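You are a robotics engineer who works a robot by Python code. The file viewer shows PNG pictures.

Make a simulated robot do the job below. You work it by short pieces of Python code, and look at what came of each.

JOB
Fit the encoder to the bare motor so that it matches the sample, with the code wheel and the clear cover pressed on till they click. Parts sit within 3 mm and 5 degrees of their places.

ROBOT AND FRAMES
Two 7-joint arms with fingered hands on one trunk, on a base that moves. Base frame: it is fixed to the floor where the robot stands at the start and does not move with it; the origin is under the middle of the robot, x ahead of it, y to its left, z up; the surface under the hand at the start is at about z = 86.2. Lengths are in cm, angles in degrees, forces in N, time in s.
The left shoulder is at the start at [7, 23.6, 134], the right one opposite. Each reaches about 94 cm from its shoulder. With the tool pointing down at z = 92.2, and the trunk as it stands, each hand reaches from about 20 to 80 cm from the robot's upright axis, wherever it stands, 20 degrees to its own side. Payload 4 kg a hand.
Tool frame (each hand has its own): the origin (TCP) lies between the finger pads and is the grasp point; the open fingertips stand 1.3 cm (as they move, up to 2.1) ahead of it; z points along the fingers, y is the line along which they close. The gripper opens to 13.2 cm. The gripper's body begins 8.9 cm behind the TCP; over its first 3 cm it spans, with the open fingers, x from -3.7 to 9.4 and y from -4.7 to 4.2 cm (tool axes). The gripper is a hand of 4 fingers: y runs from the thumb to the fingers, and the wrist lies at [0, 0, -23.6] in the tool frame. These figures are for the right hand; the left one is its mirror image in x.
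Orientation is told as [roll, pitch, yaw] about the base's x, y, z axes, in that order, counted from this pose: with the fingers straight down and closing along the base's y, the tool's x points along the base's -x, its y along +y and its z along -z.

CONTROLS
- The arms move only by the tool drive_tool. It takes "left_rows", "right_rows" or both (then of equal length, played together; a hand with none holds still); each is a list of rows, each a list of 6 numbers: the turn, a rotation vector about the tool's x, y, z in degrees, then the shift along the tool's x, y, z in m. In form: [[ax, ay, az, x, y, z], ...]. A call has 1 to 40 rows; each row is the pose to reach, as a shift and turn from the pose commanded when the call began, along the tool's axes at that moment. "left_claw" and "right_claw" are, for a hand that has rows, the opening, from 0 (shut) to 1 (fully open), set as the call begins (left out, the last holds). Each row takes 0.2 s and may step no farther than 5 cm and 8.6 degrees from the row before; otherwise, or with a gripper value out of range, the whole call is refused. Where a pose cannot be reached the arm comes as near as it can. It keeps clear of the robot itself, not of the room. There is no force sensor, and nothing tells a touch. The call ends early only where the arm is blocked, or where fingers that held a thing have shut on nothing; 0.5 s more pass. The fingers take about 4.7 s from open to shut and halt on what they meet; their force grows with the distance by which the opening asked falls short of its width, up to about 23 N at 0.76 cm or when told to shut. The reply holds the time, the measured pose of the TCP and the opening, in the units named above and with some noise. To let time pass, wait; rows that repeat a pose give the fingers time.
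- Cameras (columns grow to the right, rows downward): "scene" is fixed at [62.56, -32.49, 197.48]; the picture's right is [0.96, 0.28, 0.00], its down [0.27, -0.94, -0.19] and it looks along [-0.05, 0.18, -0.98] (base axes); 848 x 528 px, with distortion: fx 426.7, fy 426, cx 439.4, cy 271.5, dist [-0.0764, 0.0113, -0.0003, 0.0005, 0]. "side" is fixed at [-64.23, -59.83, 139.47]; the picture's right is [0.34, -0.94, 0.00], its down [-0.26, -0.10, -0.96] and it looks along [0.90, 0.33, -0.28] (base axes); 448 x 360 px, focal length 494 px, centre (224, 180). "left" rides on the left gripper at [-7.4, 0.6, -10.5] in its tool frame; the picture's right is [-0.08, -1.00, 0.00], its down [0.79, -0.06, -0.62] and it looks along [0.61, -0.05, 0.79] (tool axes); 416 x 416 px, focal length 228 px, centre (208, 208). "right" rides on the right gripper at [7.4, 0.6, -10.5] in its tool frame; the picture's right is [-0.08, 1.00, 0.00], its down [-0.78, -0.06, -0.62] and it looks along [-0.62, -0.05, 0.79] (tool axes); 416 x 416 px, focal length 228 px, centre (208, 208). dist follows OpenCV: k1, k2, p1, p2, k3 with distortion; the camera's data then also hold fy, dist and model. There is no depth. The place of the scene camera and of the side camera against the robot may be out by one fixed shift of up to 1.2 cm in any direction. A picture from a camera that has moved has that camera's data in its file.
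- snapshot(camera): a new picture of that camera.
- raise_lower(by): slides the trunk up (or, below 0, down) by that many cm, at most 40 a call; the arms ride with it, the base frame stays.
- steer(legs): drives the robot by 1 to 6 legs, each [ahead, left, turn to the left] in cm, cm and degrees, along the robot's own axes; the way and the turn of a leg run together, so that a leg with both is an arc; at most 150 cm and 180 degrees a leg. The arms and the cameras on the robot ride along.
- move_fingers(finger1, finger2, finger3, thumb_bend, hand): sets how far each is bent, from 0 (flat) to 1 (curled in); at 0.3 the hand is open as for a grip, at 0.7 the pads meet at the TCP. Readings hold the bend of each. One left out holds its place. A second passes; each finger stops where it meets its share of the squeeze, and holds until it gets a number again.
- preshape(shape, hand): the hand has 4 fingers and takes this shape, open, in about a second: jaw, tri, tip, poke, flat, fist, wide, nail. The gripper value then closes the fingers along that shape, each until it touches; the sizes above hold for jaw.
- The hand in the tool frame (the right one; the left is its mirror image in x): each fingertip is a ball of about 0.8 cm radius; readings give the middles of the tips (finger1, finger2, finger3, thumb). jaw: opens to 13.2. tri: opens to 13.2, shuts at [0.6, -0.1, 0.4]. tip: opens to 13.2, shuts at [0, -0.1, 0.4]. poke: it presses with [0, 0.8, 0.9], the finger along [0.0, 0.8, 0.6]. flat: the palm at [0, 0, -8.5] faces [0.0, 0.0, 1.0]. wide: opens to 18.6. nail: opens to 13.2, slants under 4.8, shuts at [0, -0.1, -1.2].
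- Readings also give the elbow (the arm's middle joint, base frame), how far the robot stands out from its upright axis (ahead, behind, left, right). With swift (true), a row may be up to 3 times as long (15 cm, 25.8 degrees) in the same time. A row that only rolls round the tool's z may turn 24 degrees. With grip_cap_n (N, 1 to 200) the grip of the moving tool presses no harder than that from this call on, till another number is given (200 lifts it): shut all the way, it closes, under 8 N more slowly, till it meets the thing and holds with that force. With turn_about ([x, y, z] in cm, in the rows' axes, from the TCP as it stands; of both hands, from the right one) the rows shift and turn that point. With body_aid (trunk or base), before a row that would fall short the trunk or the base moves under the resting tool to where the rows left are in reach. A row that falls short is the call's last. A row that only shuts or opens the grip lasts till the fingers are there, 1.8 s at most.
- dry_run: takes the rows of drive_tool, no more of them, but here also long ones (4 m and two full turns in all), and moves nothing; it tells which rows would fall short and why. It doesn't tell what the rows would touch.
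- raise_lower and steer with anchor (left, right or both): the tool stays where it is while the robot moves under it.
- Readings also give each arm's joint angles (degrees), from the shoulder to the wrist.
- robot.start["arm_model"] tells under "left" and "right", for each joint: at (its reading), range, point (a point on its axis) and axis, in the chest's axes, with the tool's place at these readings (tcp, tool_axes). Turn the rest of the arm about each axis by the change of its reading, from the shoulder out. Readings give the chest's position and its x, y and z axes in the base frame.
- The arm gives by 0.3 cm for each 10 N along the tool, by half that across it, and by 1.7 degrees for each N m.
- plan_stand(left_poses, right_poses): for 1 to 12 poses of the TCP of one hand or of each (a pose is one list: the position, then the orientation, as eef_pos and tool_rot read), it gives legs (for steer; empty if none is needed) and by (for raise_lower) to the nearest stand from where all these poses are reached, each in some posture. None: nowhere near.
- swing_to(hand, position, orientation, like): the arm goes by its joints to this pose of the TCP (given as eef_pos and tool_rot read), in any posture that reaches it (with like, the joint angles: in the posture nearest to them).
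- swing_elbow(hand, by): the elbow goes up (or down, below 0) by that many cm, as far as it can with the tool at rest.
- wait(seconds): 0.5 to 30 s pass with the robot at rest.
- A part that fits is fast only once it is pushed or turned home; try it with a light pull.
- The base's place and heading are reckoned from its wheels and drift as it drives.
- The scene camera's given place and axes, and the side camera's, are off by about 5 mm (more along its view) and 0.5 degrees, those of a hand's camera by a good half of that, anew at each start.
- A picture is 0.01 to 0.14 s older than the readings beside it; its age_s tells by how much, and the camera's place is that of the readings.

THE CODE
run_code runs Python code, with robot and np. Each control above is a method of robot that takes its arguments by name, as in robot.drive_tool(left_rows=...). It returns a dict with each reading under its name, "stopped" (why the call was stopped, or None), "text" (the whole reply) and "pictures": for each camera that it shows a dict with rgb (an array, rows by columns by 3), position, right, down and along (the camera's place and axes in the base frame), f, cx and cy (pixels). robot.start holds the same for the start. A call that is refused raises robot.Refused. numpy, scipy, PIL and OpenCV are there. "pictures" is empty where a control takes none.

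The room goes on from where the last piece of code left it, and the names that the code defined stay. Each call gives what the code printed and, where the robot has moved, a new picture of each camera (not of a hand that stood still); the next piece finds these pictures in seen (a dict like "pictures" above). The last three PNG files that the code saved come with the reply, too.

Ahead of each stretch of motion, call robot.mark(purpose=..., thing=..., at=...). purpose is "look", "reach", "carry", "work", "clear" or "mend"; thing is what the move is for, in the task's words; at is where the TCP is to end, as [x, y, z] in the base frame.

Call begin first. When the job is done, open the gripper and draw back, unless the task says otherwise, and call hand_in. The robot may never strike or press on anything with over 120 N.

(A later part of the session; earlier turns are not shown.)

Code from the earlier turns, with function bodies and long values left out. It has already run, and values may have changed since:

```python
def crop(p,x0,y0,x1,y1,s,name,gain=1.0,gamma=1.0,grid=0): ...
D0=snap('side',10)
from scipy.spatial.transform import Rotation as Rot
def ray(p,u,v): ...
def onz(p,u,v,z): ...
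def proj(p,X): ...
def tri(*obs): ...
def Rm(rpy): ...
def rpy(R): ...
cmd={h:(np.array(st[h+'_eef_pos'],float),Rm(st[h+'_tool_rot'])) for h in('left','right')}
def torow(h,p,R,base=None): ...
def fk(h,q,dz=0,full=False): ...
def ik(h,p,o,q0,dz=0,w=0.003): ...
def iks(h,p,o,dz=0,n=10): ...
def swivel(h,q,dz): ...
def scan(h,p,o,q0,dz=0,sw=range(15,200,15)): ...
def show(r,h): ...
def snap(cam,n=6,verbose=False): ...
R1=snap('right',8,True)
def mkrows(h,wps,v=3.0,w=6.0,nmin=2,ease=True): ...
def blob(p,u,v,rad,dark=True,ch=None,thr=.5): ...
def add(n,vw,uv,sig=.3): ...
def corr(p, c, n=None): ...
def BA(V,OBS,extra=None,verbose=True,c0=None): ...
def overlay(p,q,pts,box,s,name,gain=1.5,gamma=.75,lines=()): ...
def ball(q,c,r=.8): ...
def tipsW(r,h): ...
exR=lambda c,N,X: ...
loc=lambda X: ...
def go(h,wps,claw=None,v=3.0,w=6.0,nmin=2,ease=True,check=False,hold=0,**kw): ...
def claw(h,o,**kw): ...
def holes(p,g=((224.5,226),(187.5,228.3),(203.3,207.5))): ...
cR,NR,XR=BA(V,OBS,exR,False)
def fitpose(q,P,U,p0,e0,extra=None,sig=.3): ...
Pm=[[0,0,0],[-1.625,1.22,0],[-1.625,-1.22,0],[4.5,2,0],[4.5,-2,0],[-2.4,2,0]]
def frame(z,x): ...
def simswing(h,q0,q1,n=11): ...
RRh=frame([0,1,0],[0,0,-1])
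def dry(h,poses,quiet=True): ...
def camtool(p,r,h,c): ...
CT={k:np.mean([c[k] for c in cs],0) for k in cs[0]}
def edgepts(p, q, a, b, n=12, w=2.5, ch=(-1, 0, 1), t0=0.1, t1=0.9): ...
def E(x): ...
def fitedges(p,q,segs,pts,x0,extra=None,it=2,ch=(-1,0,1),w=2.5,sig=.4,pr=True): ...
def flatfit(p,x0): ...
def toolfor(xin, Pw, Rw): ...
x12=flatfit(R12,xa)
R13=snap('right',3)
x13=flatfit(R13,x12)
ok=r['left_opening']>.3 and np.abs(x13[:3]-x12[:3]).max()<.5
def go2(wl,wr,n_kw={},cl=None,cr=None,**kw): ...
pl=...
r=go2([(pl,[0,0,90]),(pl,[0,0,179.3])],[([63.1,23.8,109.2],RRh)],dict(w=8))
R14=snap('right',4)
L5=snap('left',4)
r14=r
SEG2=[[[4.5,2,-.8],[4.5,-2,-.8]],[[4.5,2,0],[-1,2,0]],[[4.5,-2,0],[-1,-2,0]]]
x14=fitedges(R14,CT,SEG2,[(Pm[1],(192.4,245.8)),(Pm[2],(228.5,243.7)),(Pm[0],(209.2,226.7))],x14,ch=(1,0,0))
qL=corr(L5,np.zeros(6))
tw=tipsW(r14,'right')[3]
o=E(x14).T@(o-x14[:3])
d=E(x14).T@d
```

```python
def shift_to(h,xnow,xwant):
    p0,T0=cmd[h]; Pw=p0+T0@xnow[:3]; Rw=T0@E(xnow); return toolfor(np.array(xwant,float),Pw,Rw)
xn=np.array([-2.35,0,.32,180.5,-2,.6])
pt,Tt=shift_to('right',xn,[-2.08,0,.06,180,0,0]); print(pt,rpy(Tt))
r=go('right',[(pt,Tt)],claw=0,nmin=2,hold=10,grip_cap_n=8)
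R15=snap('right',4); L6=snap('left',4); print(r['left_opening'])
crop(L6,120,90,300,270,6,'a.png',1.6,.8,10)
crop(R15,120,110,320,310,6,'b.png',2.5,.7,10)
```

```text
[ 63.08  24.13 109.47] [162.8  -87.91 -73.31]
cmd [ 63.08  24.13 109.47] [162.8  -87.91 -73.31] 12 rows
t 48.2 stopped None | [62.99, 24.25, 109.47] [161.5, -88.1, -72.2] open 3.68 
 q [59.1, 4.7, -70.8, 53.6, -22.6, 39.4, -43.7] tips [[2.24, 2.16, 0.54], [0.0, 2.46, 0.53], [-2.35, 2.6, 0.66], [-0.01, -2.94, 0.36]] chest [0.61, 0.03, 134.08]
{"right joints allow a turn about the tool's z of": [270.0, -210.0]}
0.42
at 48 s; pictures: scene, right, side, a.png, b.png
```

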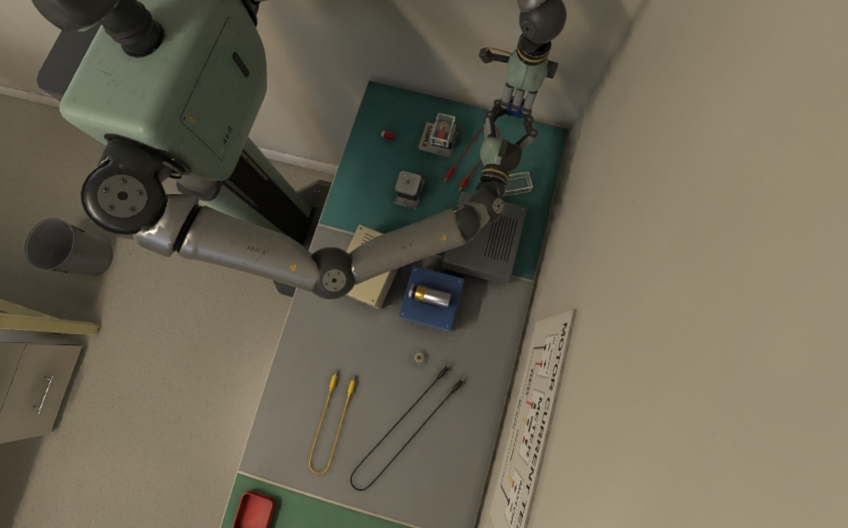

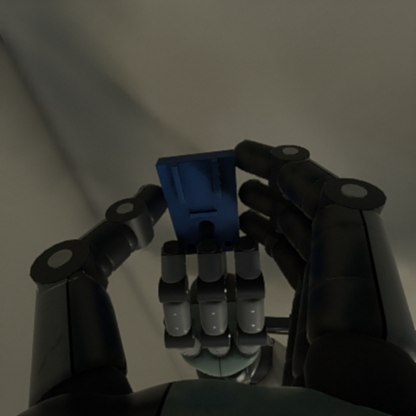

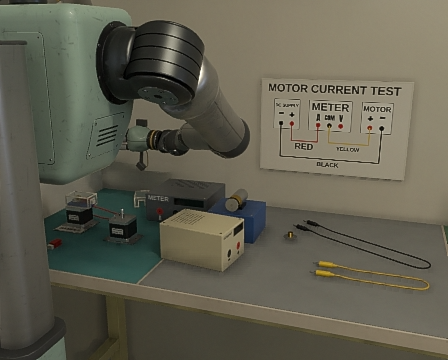

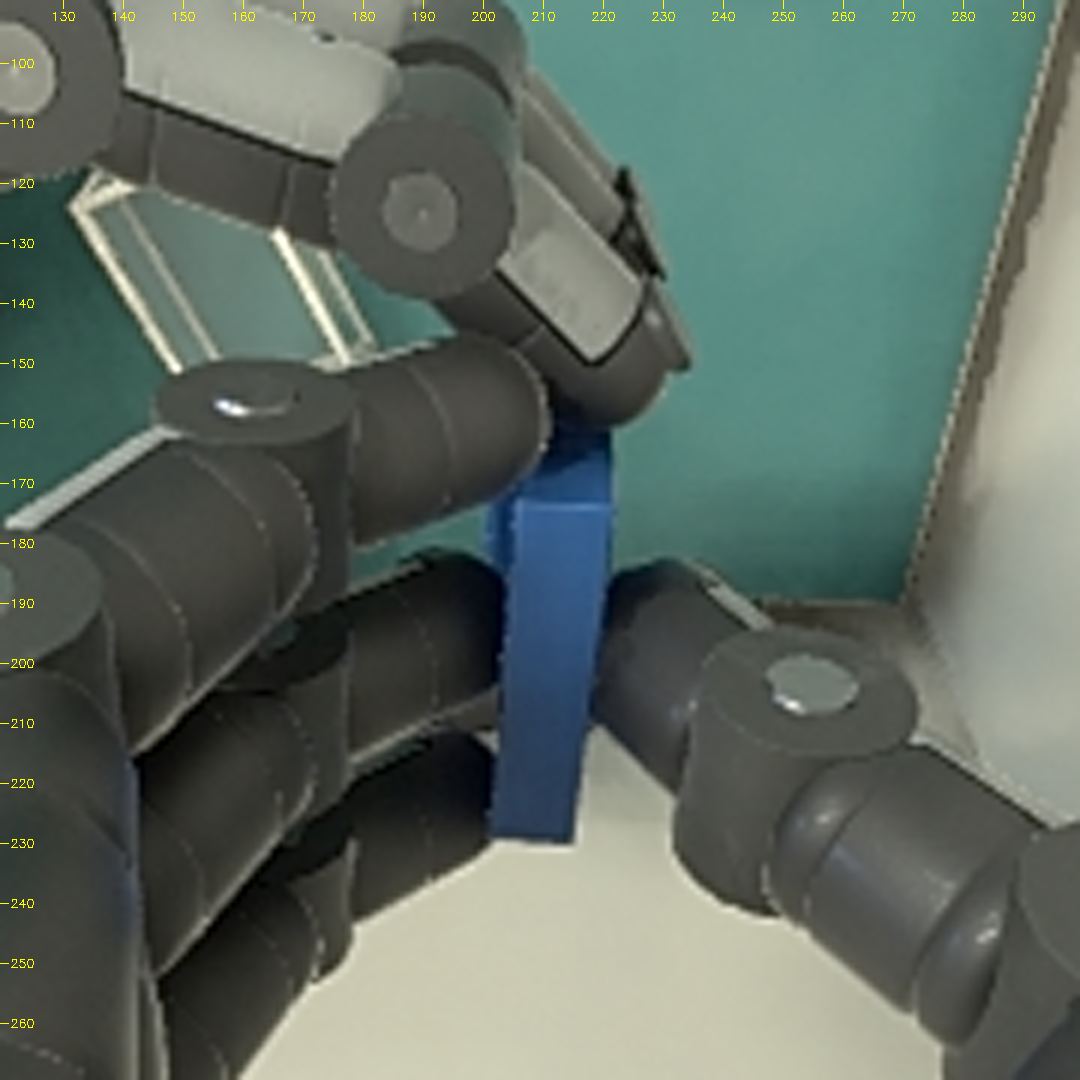

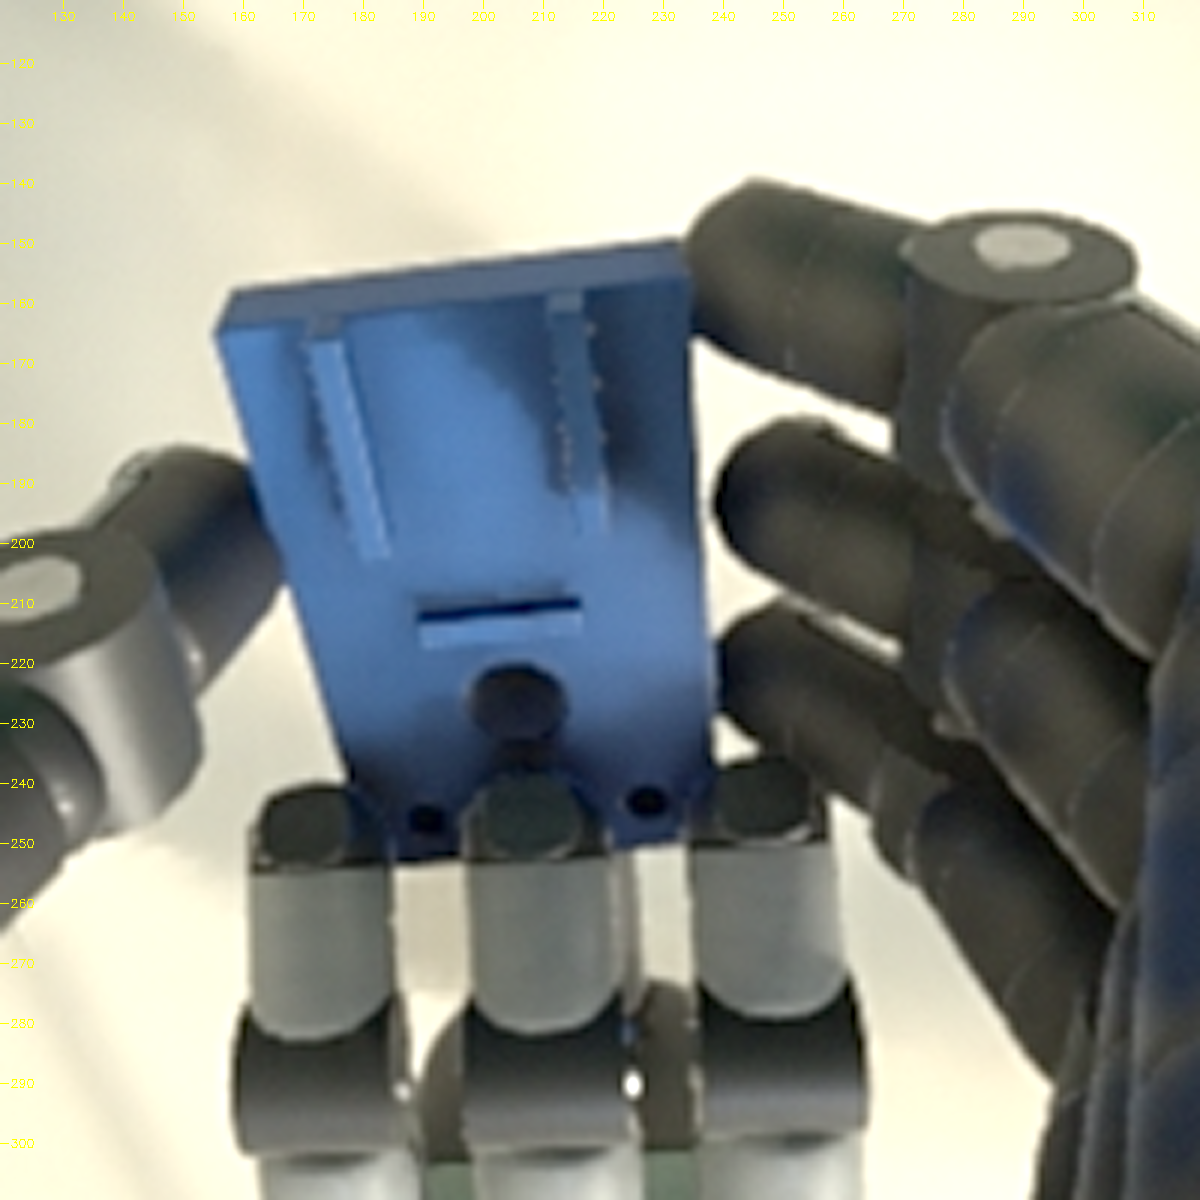

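```python
r=robot.wait(seconds=0.8); show(r,'right'); print(r['right_bend'])
R15=snap('right',4); L6=snap('left',4)
crop(R15,140,130,290,270,8,'b.png',2.5,.7,10)
```

```text
t 49.0 stopped None | [62.99, 24.28, 109.48] [161.1, -88.2, -71.9] open 3.68 
 q [59.1, 4.7, -70.8, 53.6, -22.6, 39.3, -43.6] tips [[2.24, 2.16, 0.54], [0.07, 2.5, 0.45], [-2.37, 2.49, 0.62], [-0.01, -2.94, 0.36]] chest [0.61, 0.03, 134.08]
[0.61, 0.6, 0.59, 0.57]
at 49 s; pictures: scene, side, b.png
```

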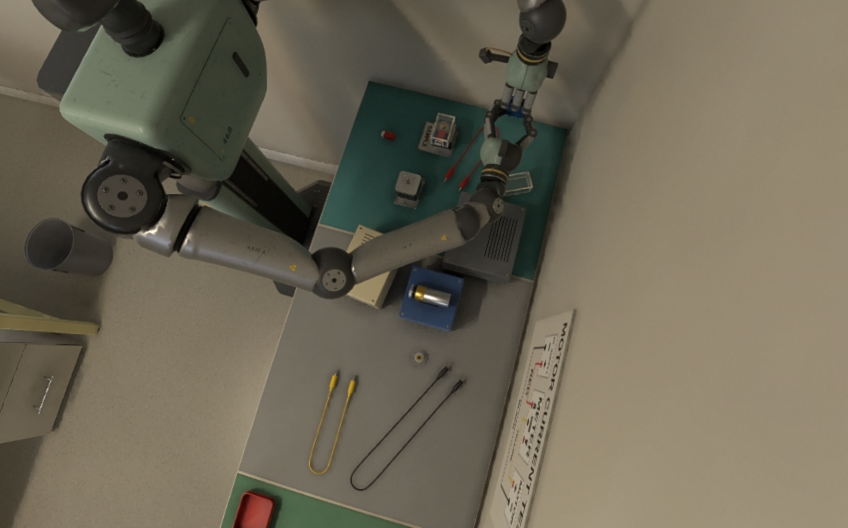

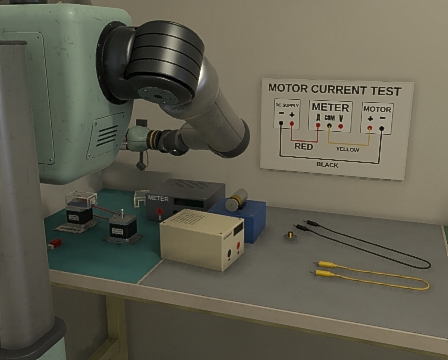

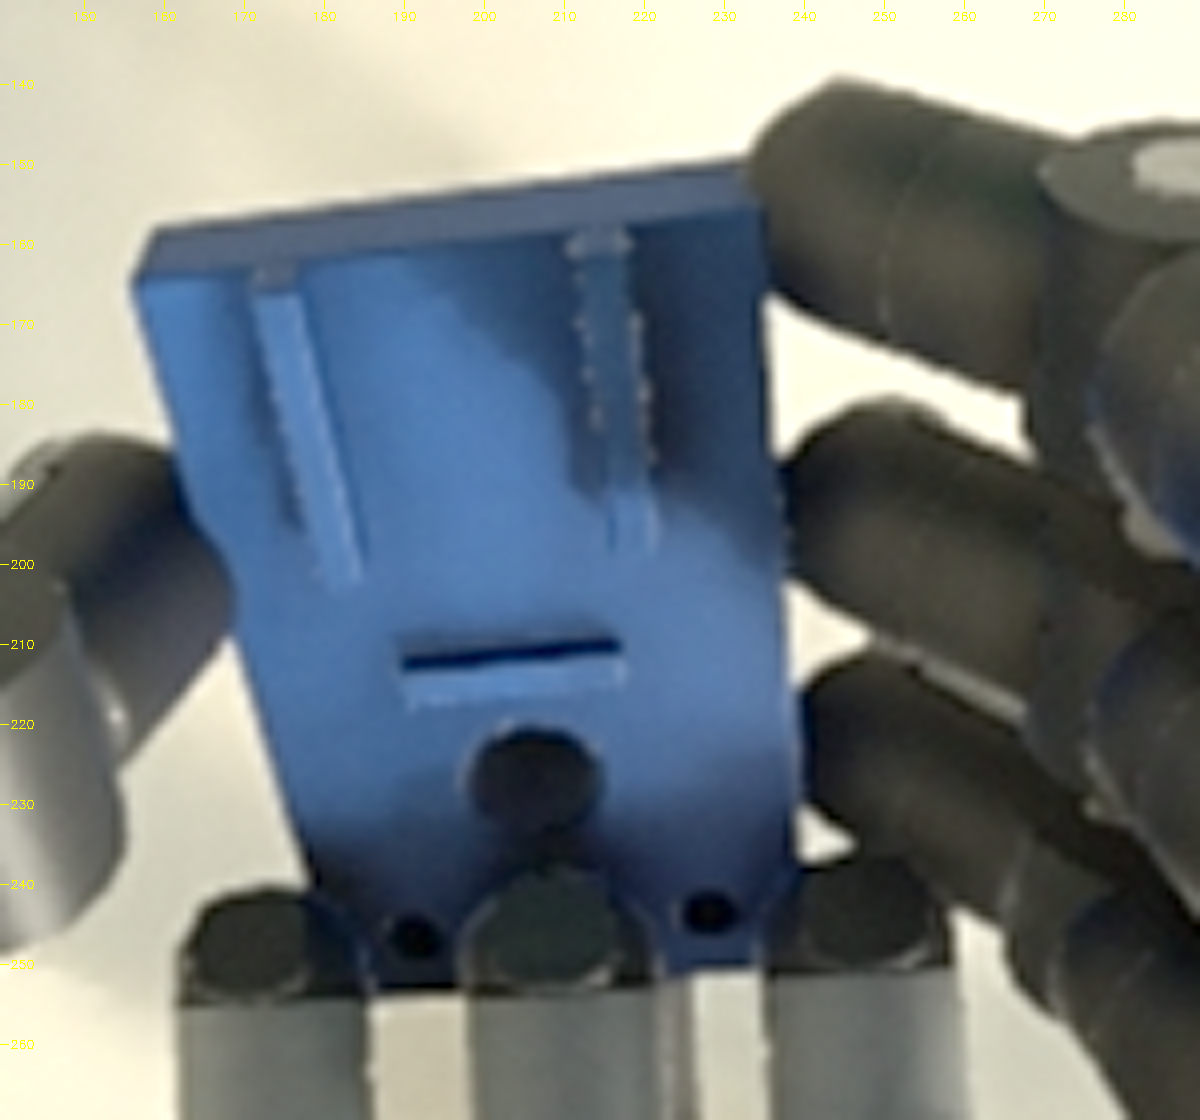

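```python
robot.mark(purpose='mend',thing='encoder base plate',at=[63,24.5,123])
r=claw('left',3.0); print(r['right_opening'])
r=go('left',[([63,24.5,123],[0,0,179.3])],v=2,check=True); show(r,'right')
R16=snap('right',4)
crop(R16,140,130,290,270,8,'b.png',2.5,.7,10)
```

```text
t 50.4 stopped None | [63.15, 24.68, 113.35] [0.0, -0.2, 179.2] open 2.96 
 q [127.6, -18.5, 142.8, 80.2, 56.9, 41.2, 121.9] tips [[-2.29, 2.44, 0.54], [-0.03, 2.33, 0.57], [2.24, 2.3, 0.51], [0.02, -2.61, 0.43]] chest [0.61, 0.03, 134.08]
{"left joints allow a turn about the tool's z of": [30.0, -50.0]}
3.69
cmd [ 63.   24.5 123. ] [  0.    0.  179.3] 7 rows
t 52.3 stopped None | [62.71, 24.69, 123.2] [0.0, -0.1, 179.1] open 2.97 
 q [135.0, -15.7, 142.1, 74.4, 67.4, 50.8, 130.5] tips [[-2.3, 2.23, 0.51], [-0.03, 2.33, 0.57], [2.24, 2.3, 0.51], [0.02, -2.61, 0.43]] chest [0.55, 0.1, 134.09]
{"left joints allow a turn about the tool's z of": [310.0, -40.0]}
t 52.3 stopped None | [63.21, 24.11, 109.52] [160.0, -88.0, -70.7] open 3.69 
 q [59.2, 4.7, -70.7, 53.5, -22.6, 39.5, -43.6] tips [[2.24, 2.16, 0.54], [0.07, 2.5, 0.45], [-2.33, 2.57, 0.54], [-0.01, -2.94, 0.36]] chest [0.55, 0.1, 134.09]
at 52 s; pictures: scene, left, side, b.png
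```

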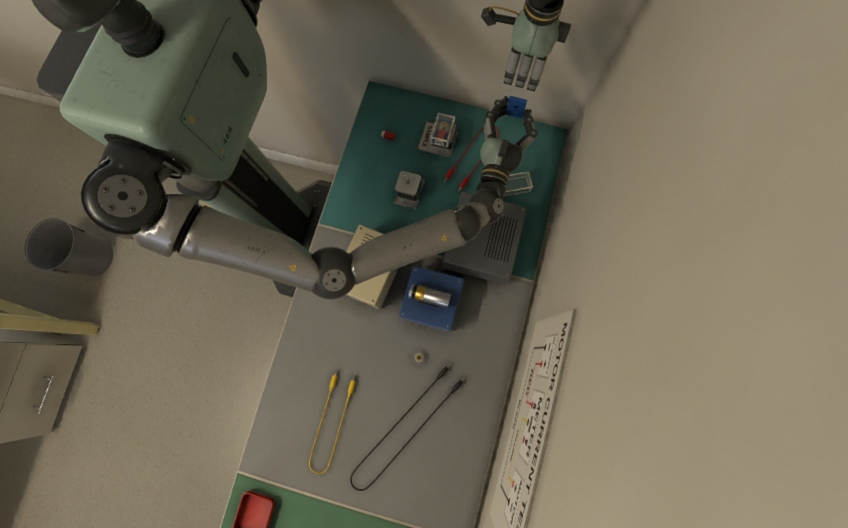

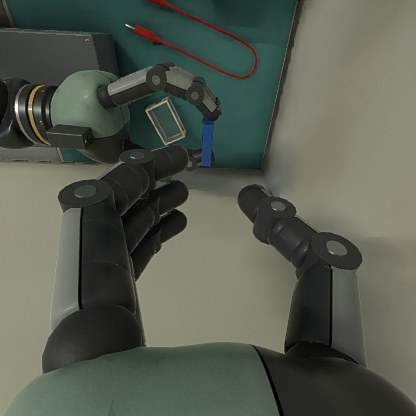

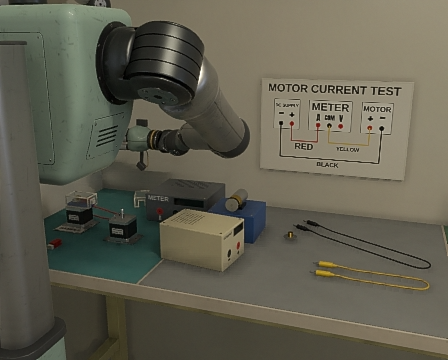

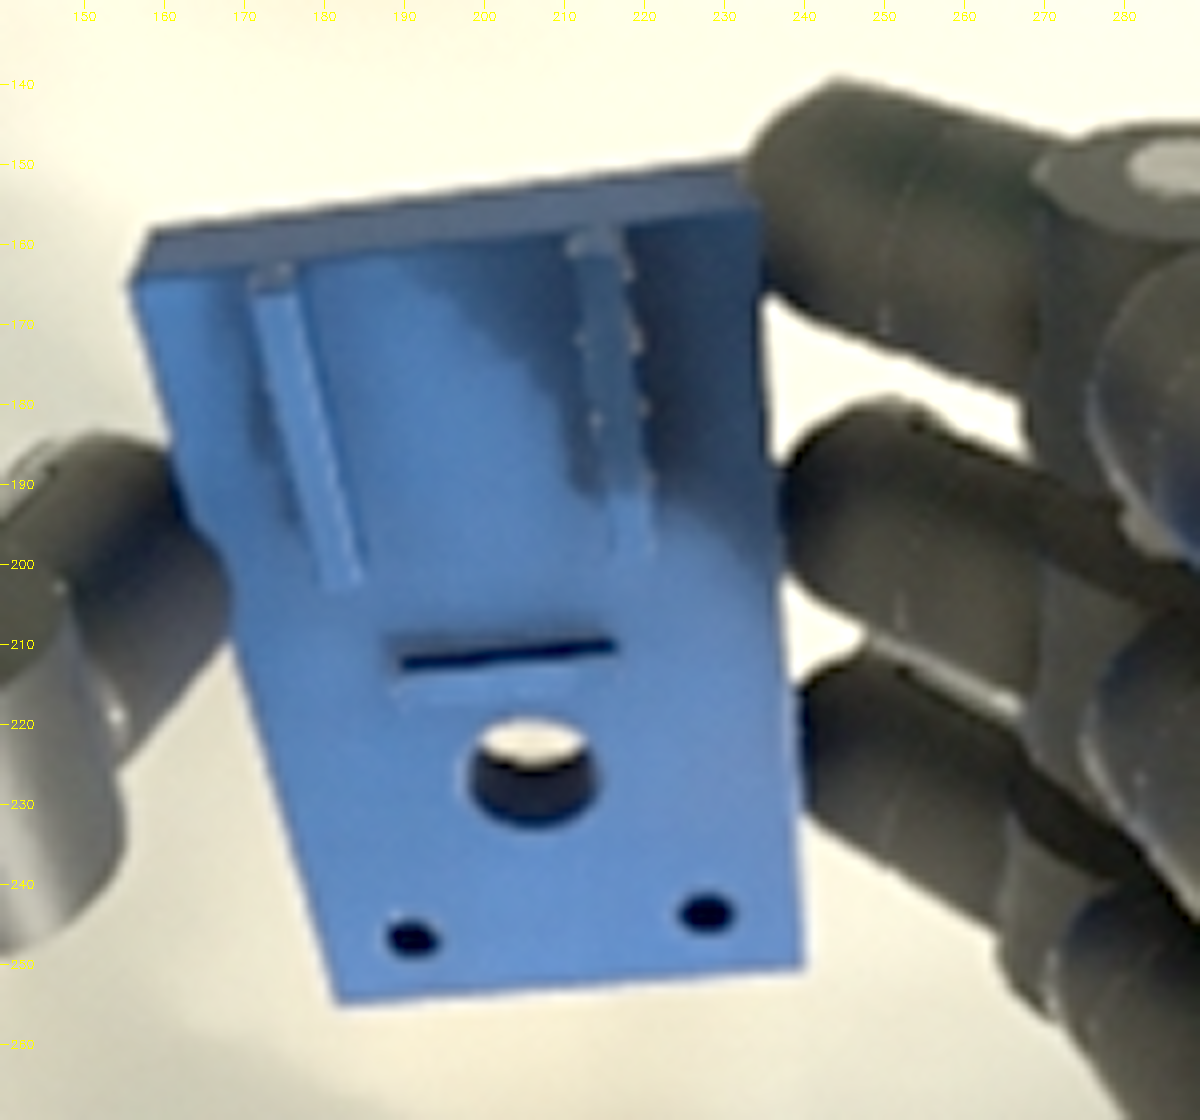

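```python
SEG=[[[4.5,2,-.8],[4.5,-2,-.8]],[[-2.4,2,0],[-2.4,-2,0]],[[4.5,2,0],[2.6,2,0]],[[.8,2,0],[-2.4,2,0]],[[4.5,-2,0],[-2.4,-2,0]]]
x16=fitpose(CT,Pm[1:]+[[-2.4,-2,0]],[(191,246.7),(227.7,243.6),(155.6,165.3),(234.6,155.5),(181.5,255.2),(240,250.4)],[-2,0,.1],[180,0,0]); x16=flatfit(R16,x16)
robot.mark(purpose='carry',thing='encoder base plate',at=[42.2,5.6,94])
ph,Th=toolfor(x16,[42.2,12.6,101],Rot.from_euler('z',-88,degrees=True).as_matrix()); print(ph,rpy(Th))
r=go('right',[([54,16,109],frame([0,1,-.9],[0,-1,-1])),(ph,Th)],v=2.2,w=5,check=True)
R17=snap('right',6); x17=flatfit(R17,x16); r17=r
crop(R17,130,40,290,200,7,'a.png',1.2,.9,10)
```

```text
pose [ -2.04  -0.15  -0.01 180.4   -0.86  -2.68] +- [0.03 0.01 0.03 0.43 0.32 0.13] rms px 0.15
pose [ -2.03  -0.15  -0.04 179.8   -1.11  -2.98] +- [0.03 0.01 0.04 0.67 0.47 0.21] cost 2.5
[ 42.01  10.58 101.  ] [-0.25  1.1  89.01]
cmd [ 42.01  10.58 101.  ] [-0.25  1.1  89.01] 21 rows
t 56.9 stopped None | [42.07, 10.53, 101.03] [-0.4, 1.3, 89.0] open 3.69 
 q [104.0, -7.6, -107.3, 94.5, -71.1, 12.0, 12.9] tips [[2.24, 2.16, 0.54], [0.07, 2.5, 0.45], [-2.33, 2.57, 0.54], [-0.01, -2.94, 0.36]] chest [0.53, 0.21, 133.82]
{"right joints allow a turn about the tool's z of": [160.0, -190.0]}
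pose [ -1.92  -0.13  -0.14 179.61  -0.69  -2.89] +- [0.03 0.01 0.04 0.67 0.45 0.24] cost 2.4
at 57 s; pictures: scene, right, side, a.png
```

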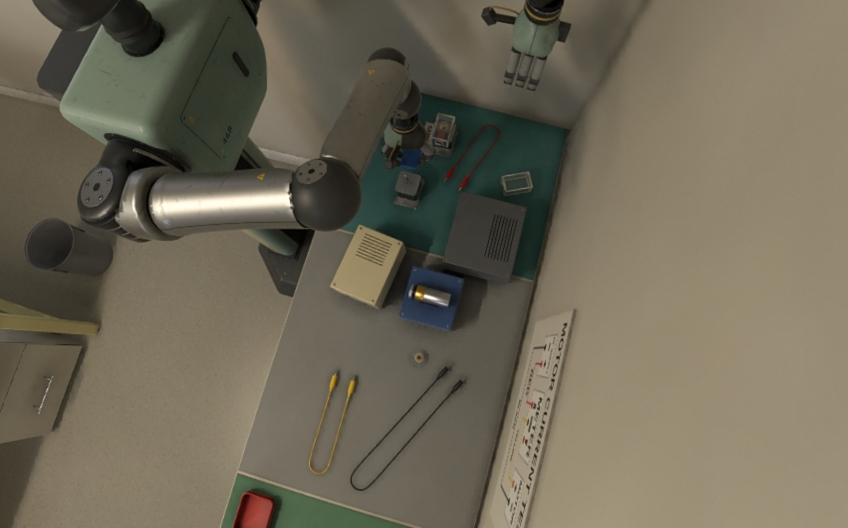

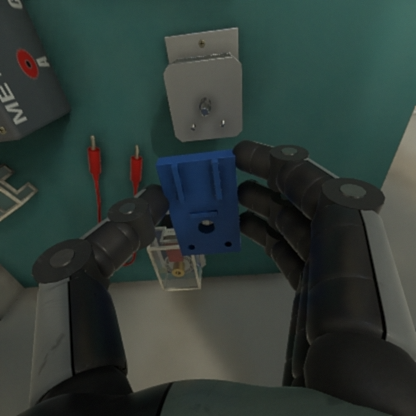

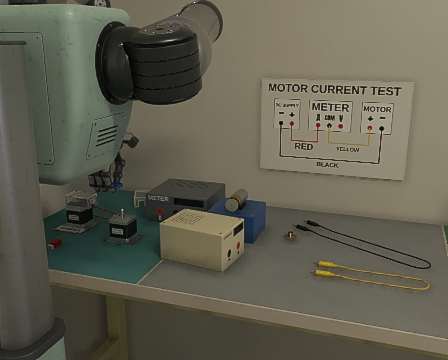

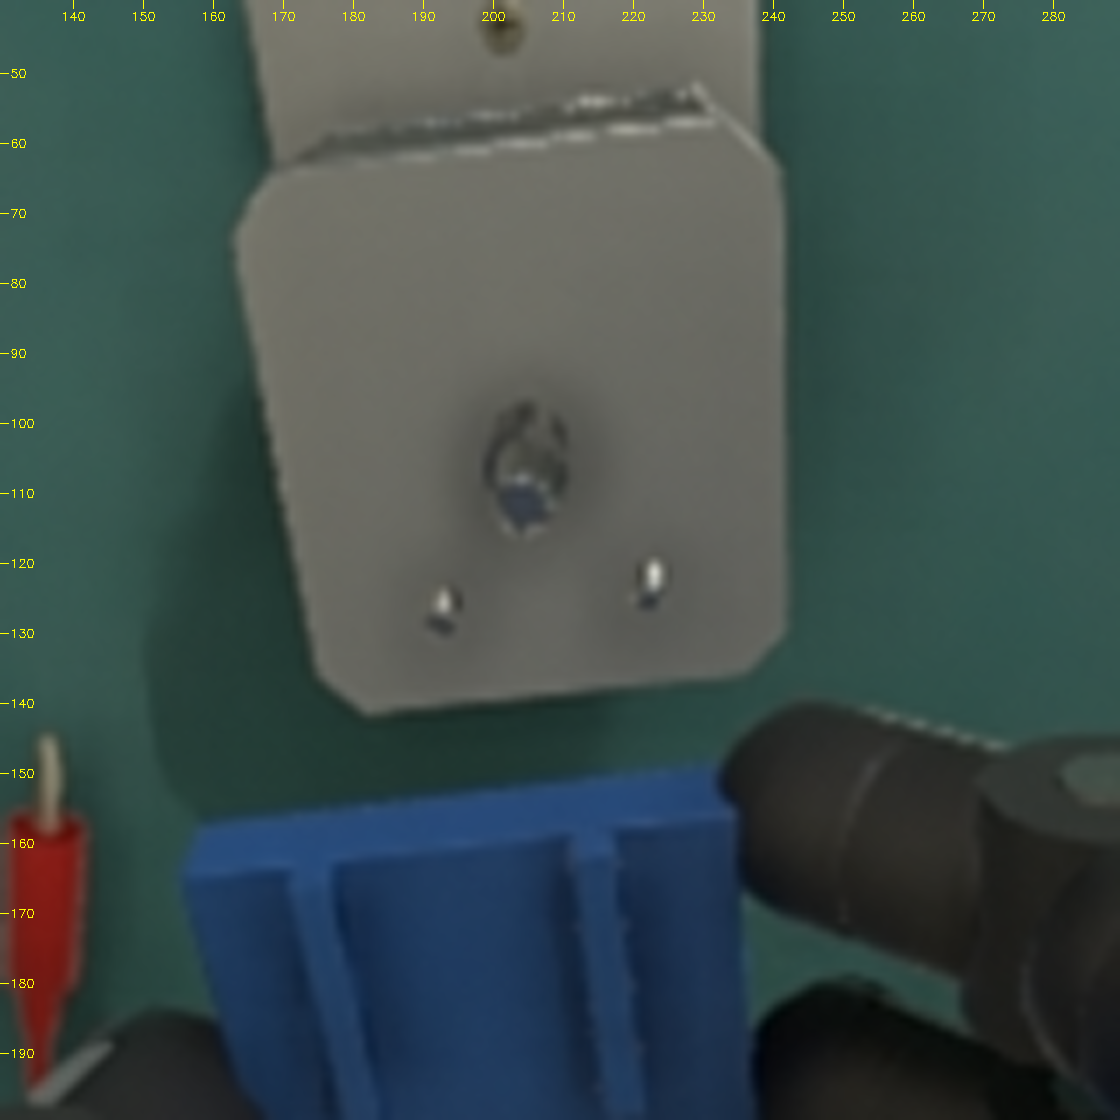

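```python
q=corr(R17,cR); q1=corr(R1,cR,NR['R1'])
print('screw',tri((q,*blob(R17,201,44,6,True,[0,0,1])),(q1,34,177.6)))
L7=snap('left',4)
crop(R17,185,90,235,140,20,'a.png',1.5,1,5)
crop(R1,0,150,60,220,14,'b.png',1.3,.9,5)
crop(R17,135,205,225,305,11,'c.png',1.8,.9,5)
for z in (92.3,92.6,92.9):
    P8=np.array([onz(q,*u,z) for u in [(162.8,73),(174.6,136),(181.7,141.8),(236,136.2),(242.2,129.8),(241.4,64.5)]])
    print(z,P8[:,:2].round(2).tolist(),'pins',onz(q,192.5,128.8,z+.9),onz(q,222.2,125.3,z+.9),'shaft',onz(q,204.3,112,z+2.5))
```

```text
screw (array([42.16,  3.65, 87.  ]), array([0.15, 0.15]))
92.3 [[44.82, 4.94], [44.81, 9.6], [44.29, 10.15], [39.63, 10.09], [39.11, 9.6], [39.14, 4.95]] pins [43.12  8.85 93.2 ] [40.76  8.8  93.2 ] shaft [41.98  7.28 94.8 ]
92.6 [[44.77, 4.91], [44.75, 9.49], [44.25, 10.04], [39.66, 9.98], [39.14, 9.5], [39.17, 4.93]] pins [43.09  8.76 93.5 ] [40.77  8.7  93.5 ] shaft [41.97  7.2  95.1 ]
92.9 [[44.71, 4.89], [44.7, 9.39], [44.2, 9.93], [39.68, 9.87], [39.17, 9.4], [39.21, 4.9]] pins [43.06  8.66 93.8 ] [40.78  8.61 93.8 ] shaft [41.96  7.13 95.4 ]
at 57 s; pictures: a.png, b.png, c.png
```

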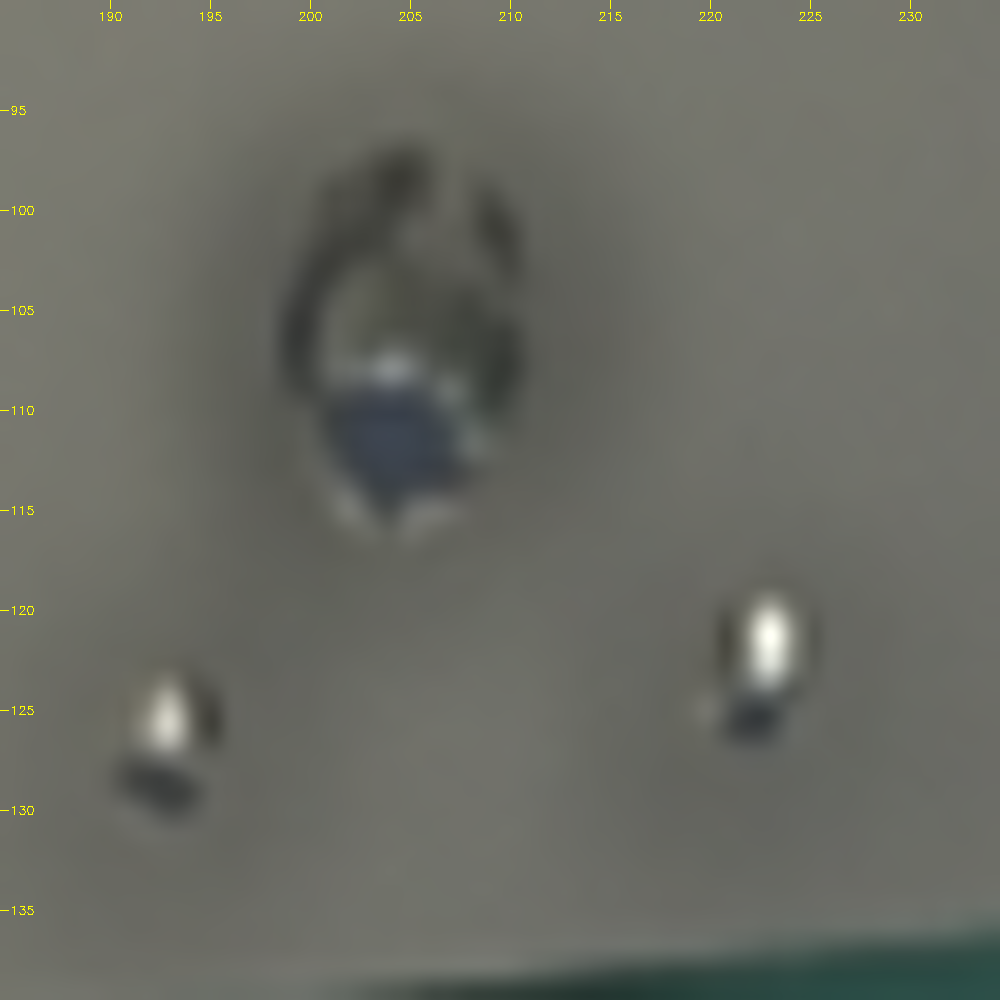

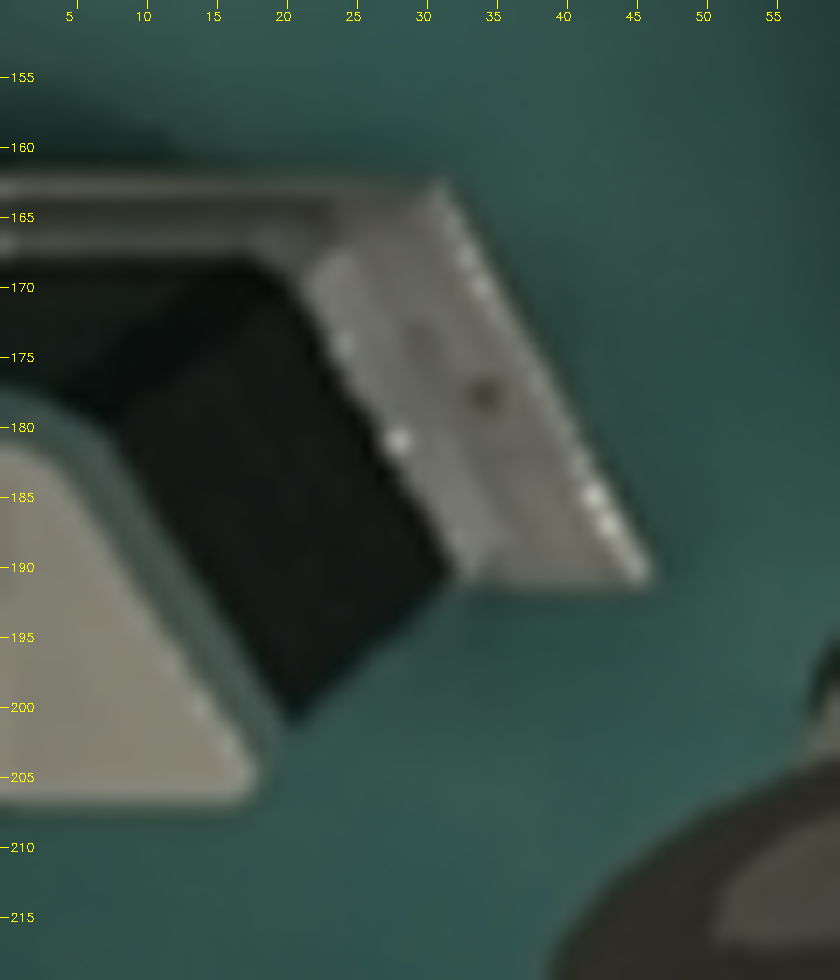

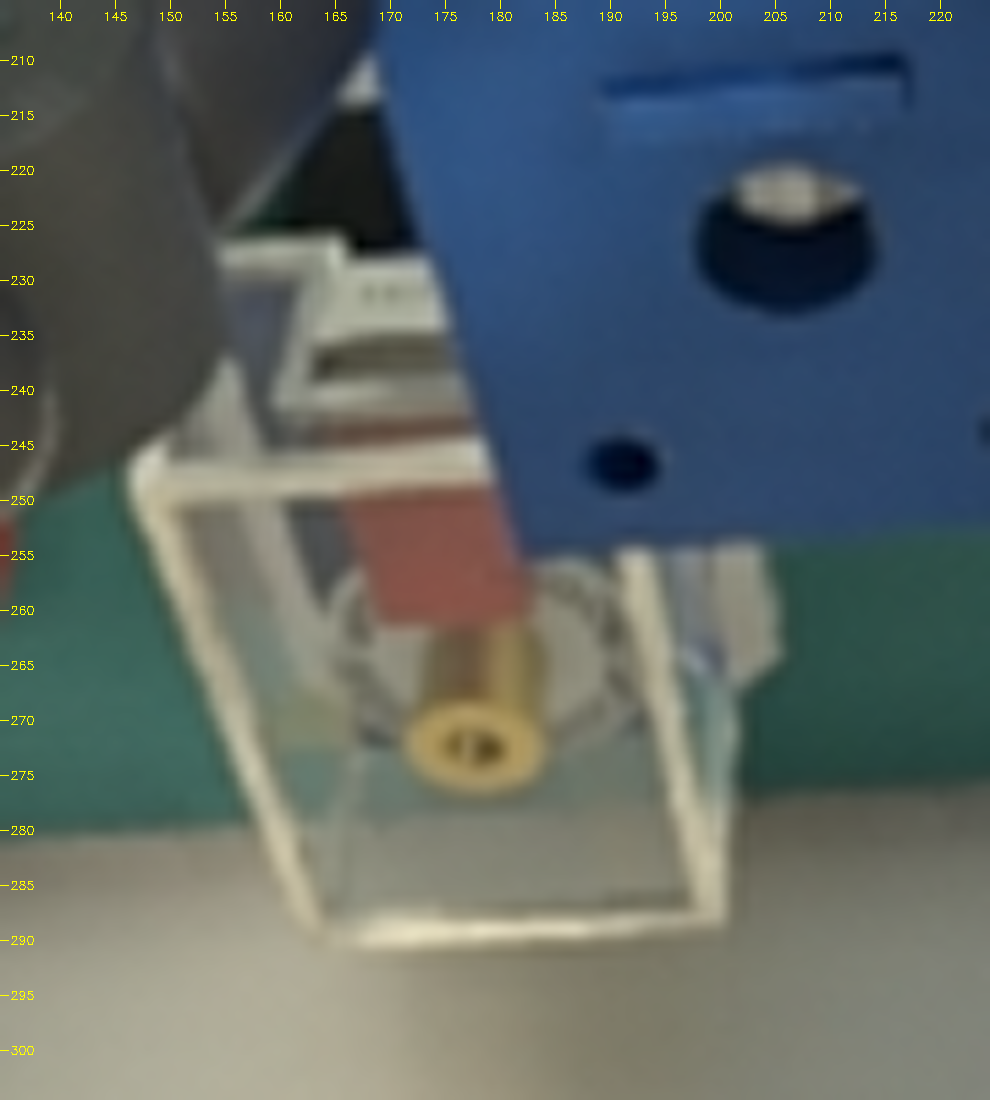

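```python
for z in (92.0,92.3,92.6):
    print(z,'R1 -x edge',onz(q1,8,206.8,z)[:2],' -y edge',onz(q1,11,193.5,z)[:2],'| R17',onz(q,241.8,97,z)[:2],onz(q,200,60.5,z)[:2], 'foot',onz(q1,46.5,191.3,z-5.7)[:2],onz(q,238,27,z-5.7)[:2])
def motorfit(p,q,x0,w=2.84,segs=None,zs=.001,zz=92.3):
    segs=segs or [[[2.2,w,0],[-2.2,w,0]],[[2.2,-w,0],[-2.2,-w,0]],[[-w,2.2,0],[-w,-2.2,0]]]
    return fitedges(p,q,segs,[],x0,lambda x:[x[3]/.01,x[4]/.01,(x[2]-zz)/zs],ch=(1,0,0))
M=motorfit(R17,q,[41.97,7.27,92.3,0,0,-89.5],zs=1)
# side camera, tied to the wheel, for heights
print('side',[tri((D0,*a),(q,*b)) for a,b in [((121.8,208.3),(204.3,112)),((114.2,214.2),(222.2,125.3))]], tri((D0,290,231.8),(q1,237.4,98.6)))
```

```text
92.0 R1 -x edge [38.91  7.14]  -y edge [41.96  4.99] | R17 [39.09  7.14] [42.06  4.46] foot [38.59  3.28] [38.77  2.74]
92.3 R1 -x edge [39.15  6.81]  -y edge [42.17  4.67] | R17 [39.13  7.08] [42.04  4.44] foot [38.79  3.03] [38.79  2.74]
92.6 R1 -x edge [39.39  6.47]  -y edge [42.39  4.36] | R17 [39.16  7.02] [42.03  4.42] foot [39.    2.77] [38.82  2.75]
pose [ 41.98   7.24  92.34   0.    -0.   -89.55] +- [0.01 0.04 0.09 0.01 0.01 0.58] cost 0.3
side [(array([41.89,  7.09, 95.89]), array([0.09, 0.09])), (array([40.7 ,  8.61, 94.43]), array([0.21, 0.21]))] (array([ 57.44, -34.42,  89.08]), array([0.07, 0.07]))
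at 57 s; pictures: none, as the robot has not moved
```

```python
xin=np.array([-1.99,-.14,-.06,180,-.85,-2.85])
def Rz(a): return Rot.from_euler('z',a,degrees=True).as_matrix()
MC=np.array([41.98,7.24,92.35]); MY=-89.4
off=np.array(r17['right_eef_pos'])-cmd['right'][0]; print(off)
ph,Th=toolfor(xin,[MC[0],MC[1],96.4],Rz(MY)); ph=ph-off*.7
r=go('right',[(ph+[0,.4,2],Th),(ph,Th)],v=1.5,check=True)
R18=snap('right',6); r18=r; q18=corr(R18,cR); x18=flatfit(R18,x17)
q17=corr(R17,cR)
def motorlines(MC=MC,MY=MY):
    w=2.84;c=2.33; o=np.array([[w,c,0],[c,w,0],[-c,w,0],[-w,c,0],[-w,-c,0],[-c,-w,0],[c,-w,0],[w,-c,0],[w,c,0]])
    return [o@Rz(MY).T+MC]+[np.array(s)@Rz(MY).T+MC for s in ([[0,0,0],[0,0,2.45]],[[-1.6,1.2,0],[-1.6,1.2,.9]],[[-1.6,-1.2,0],[-1.6,-1.2,.9]])]
ft=[onz(q17,*blob(R17,201,44,6,True,[0,0,1]),86.8),onz(q17,238,27,86.6),onz(q17,164,36.5,86.6),onz(q17,136.3,144.7,86.9),onz(q17,92.5,135.5,86.9)]
overlay(R18,q18,ft,(70,80,300,280),5,'a.png',1.5,.8,motorlines())
crop(R17,70,10,270,180,5,'b.png',1.5,.8,10)
D2=snap('side',6); crop(D2,95,175,150,235,16,'c.png',1.3,.8,5)
```

```text
[ 0.06 -0.05  0.03]
cmd [41.72  5.29 96.35] [-0.04  0.85 87.75] 8 rows
t 58.8 stopped None | [41.82, 5.37, 96.2] [0.0, 1.0, 87.7] open 3.69 
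 q [101.8, -1.2, -114.3, 102.0, -64.6, 6.5, 14.5] tips [[2.24, 2.16, 0.54], [0.07, 2.5, 0.45], [-2.33, 2.57, 0.54], [-0.01, -2.94, 0.36]] chest [0.52, 0.15, 133.96]
{"right joints allow a turn about the tool's z of": [160.0, -200.0]}
pose [ -1.93  -0.14  -0.13 180.04  -0.9   -2.82] +- [0.03 0.01 0.03 0.68 0.44 0.21] cost 2.1
at 59 s; pictures: scene, right, side, a.png, b.png, c.png
```

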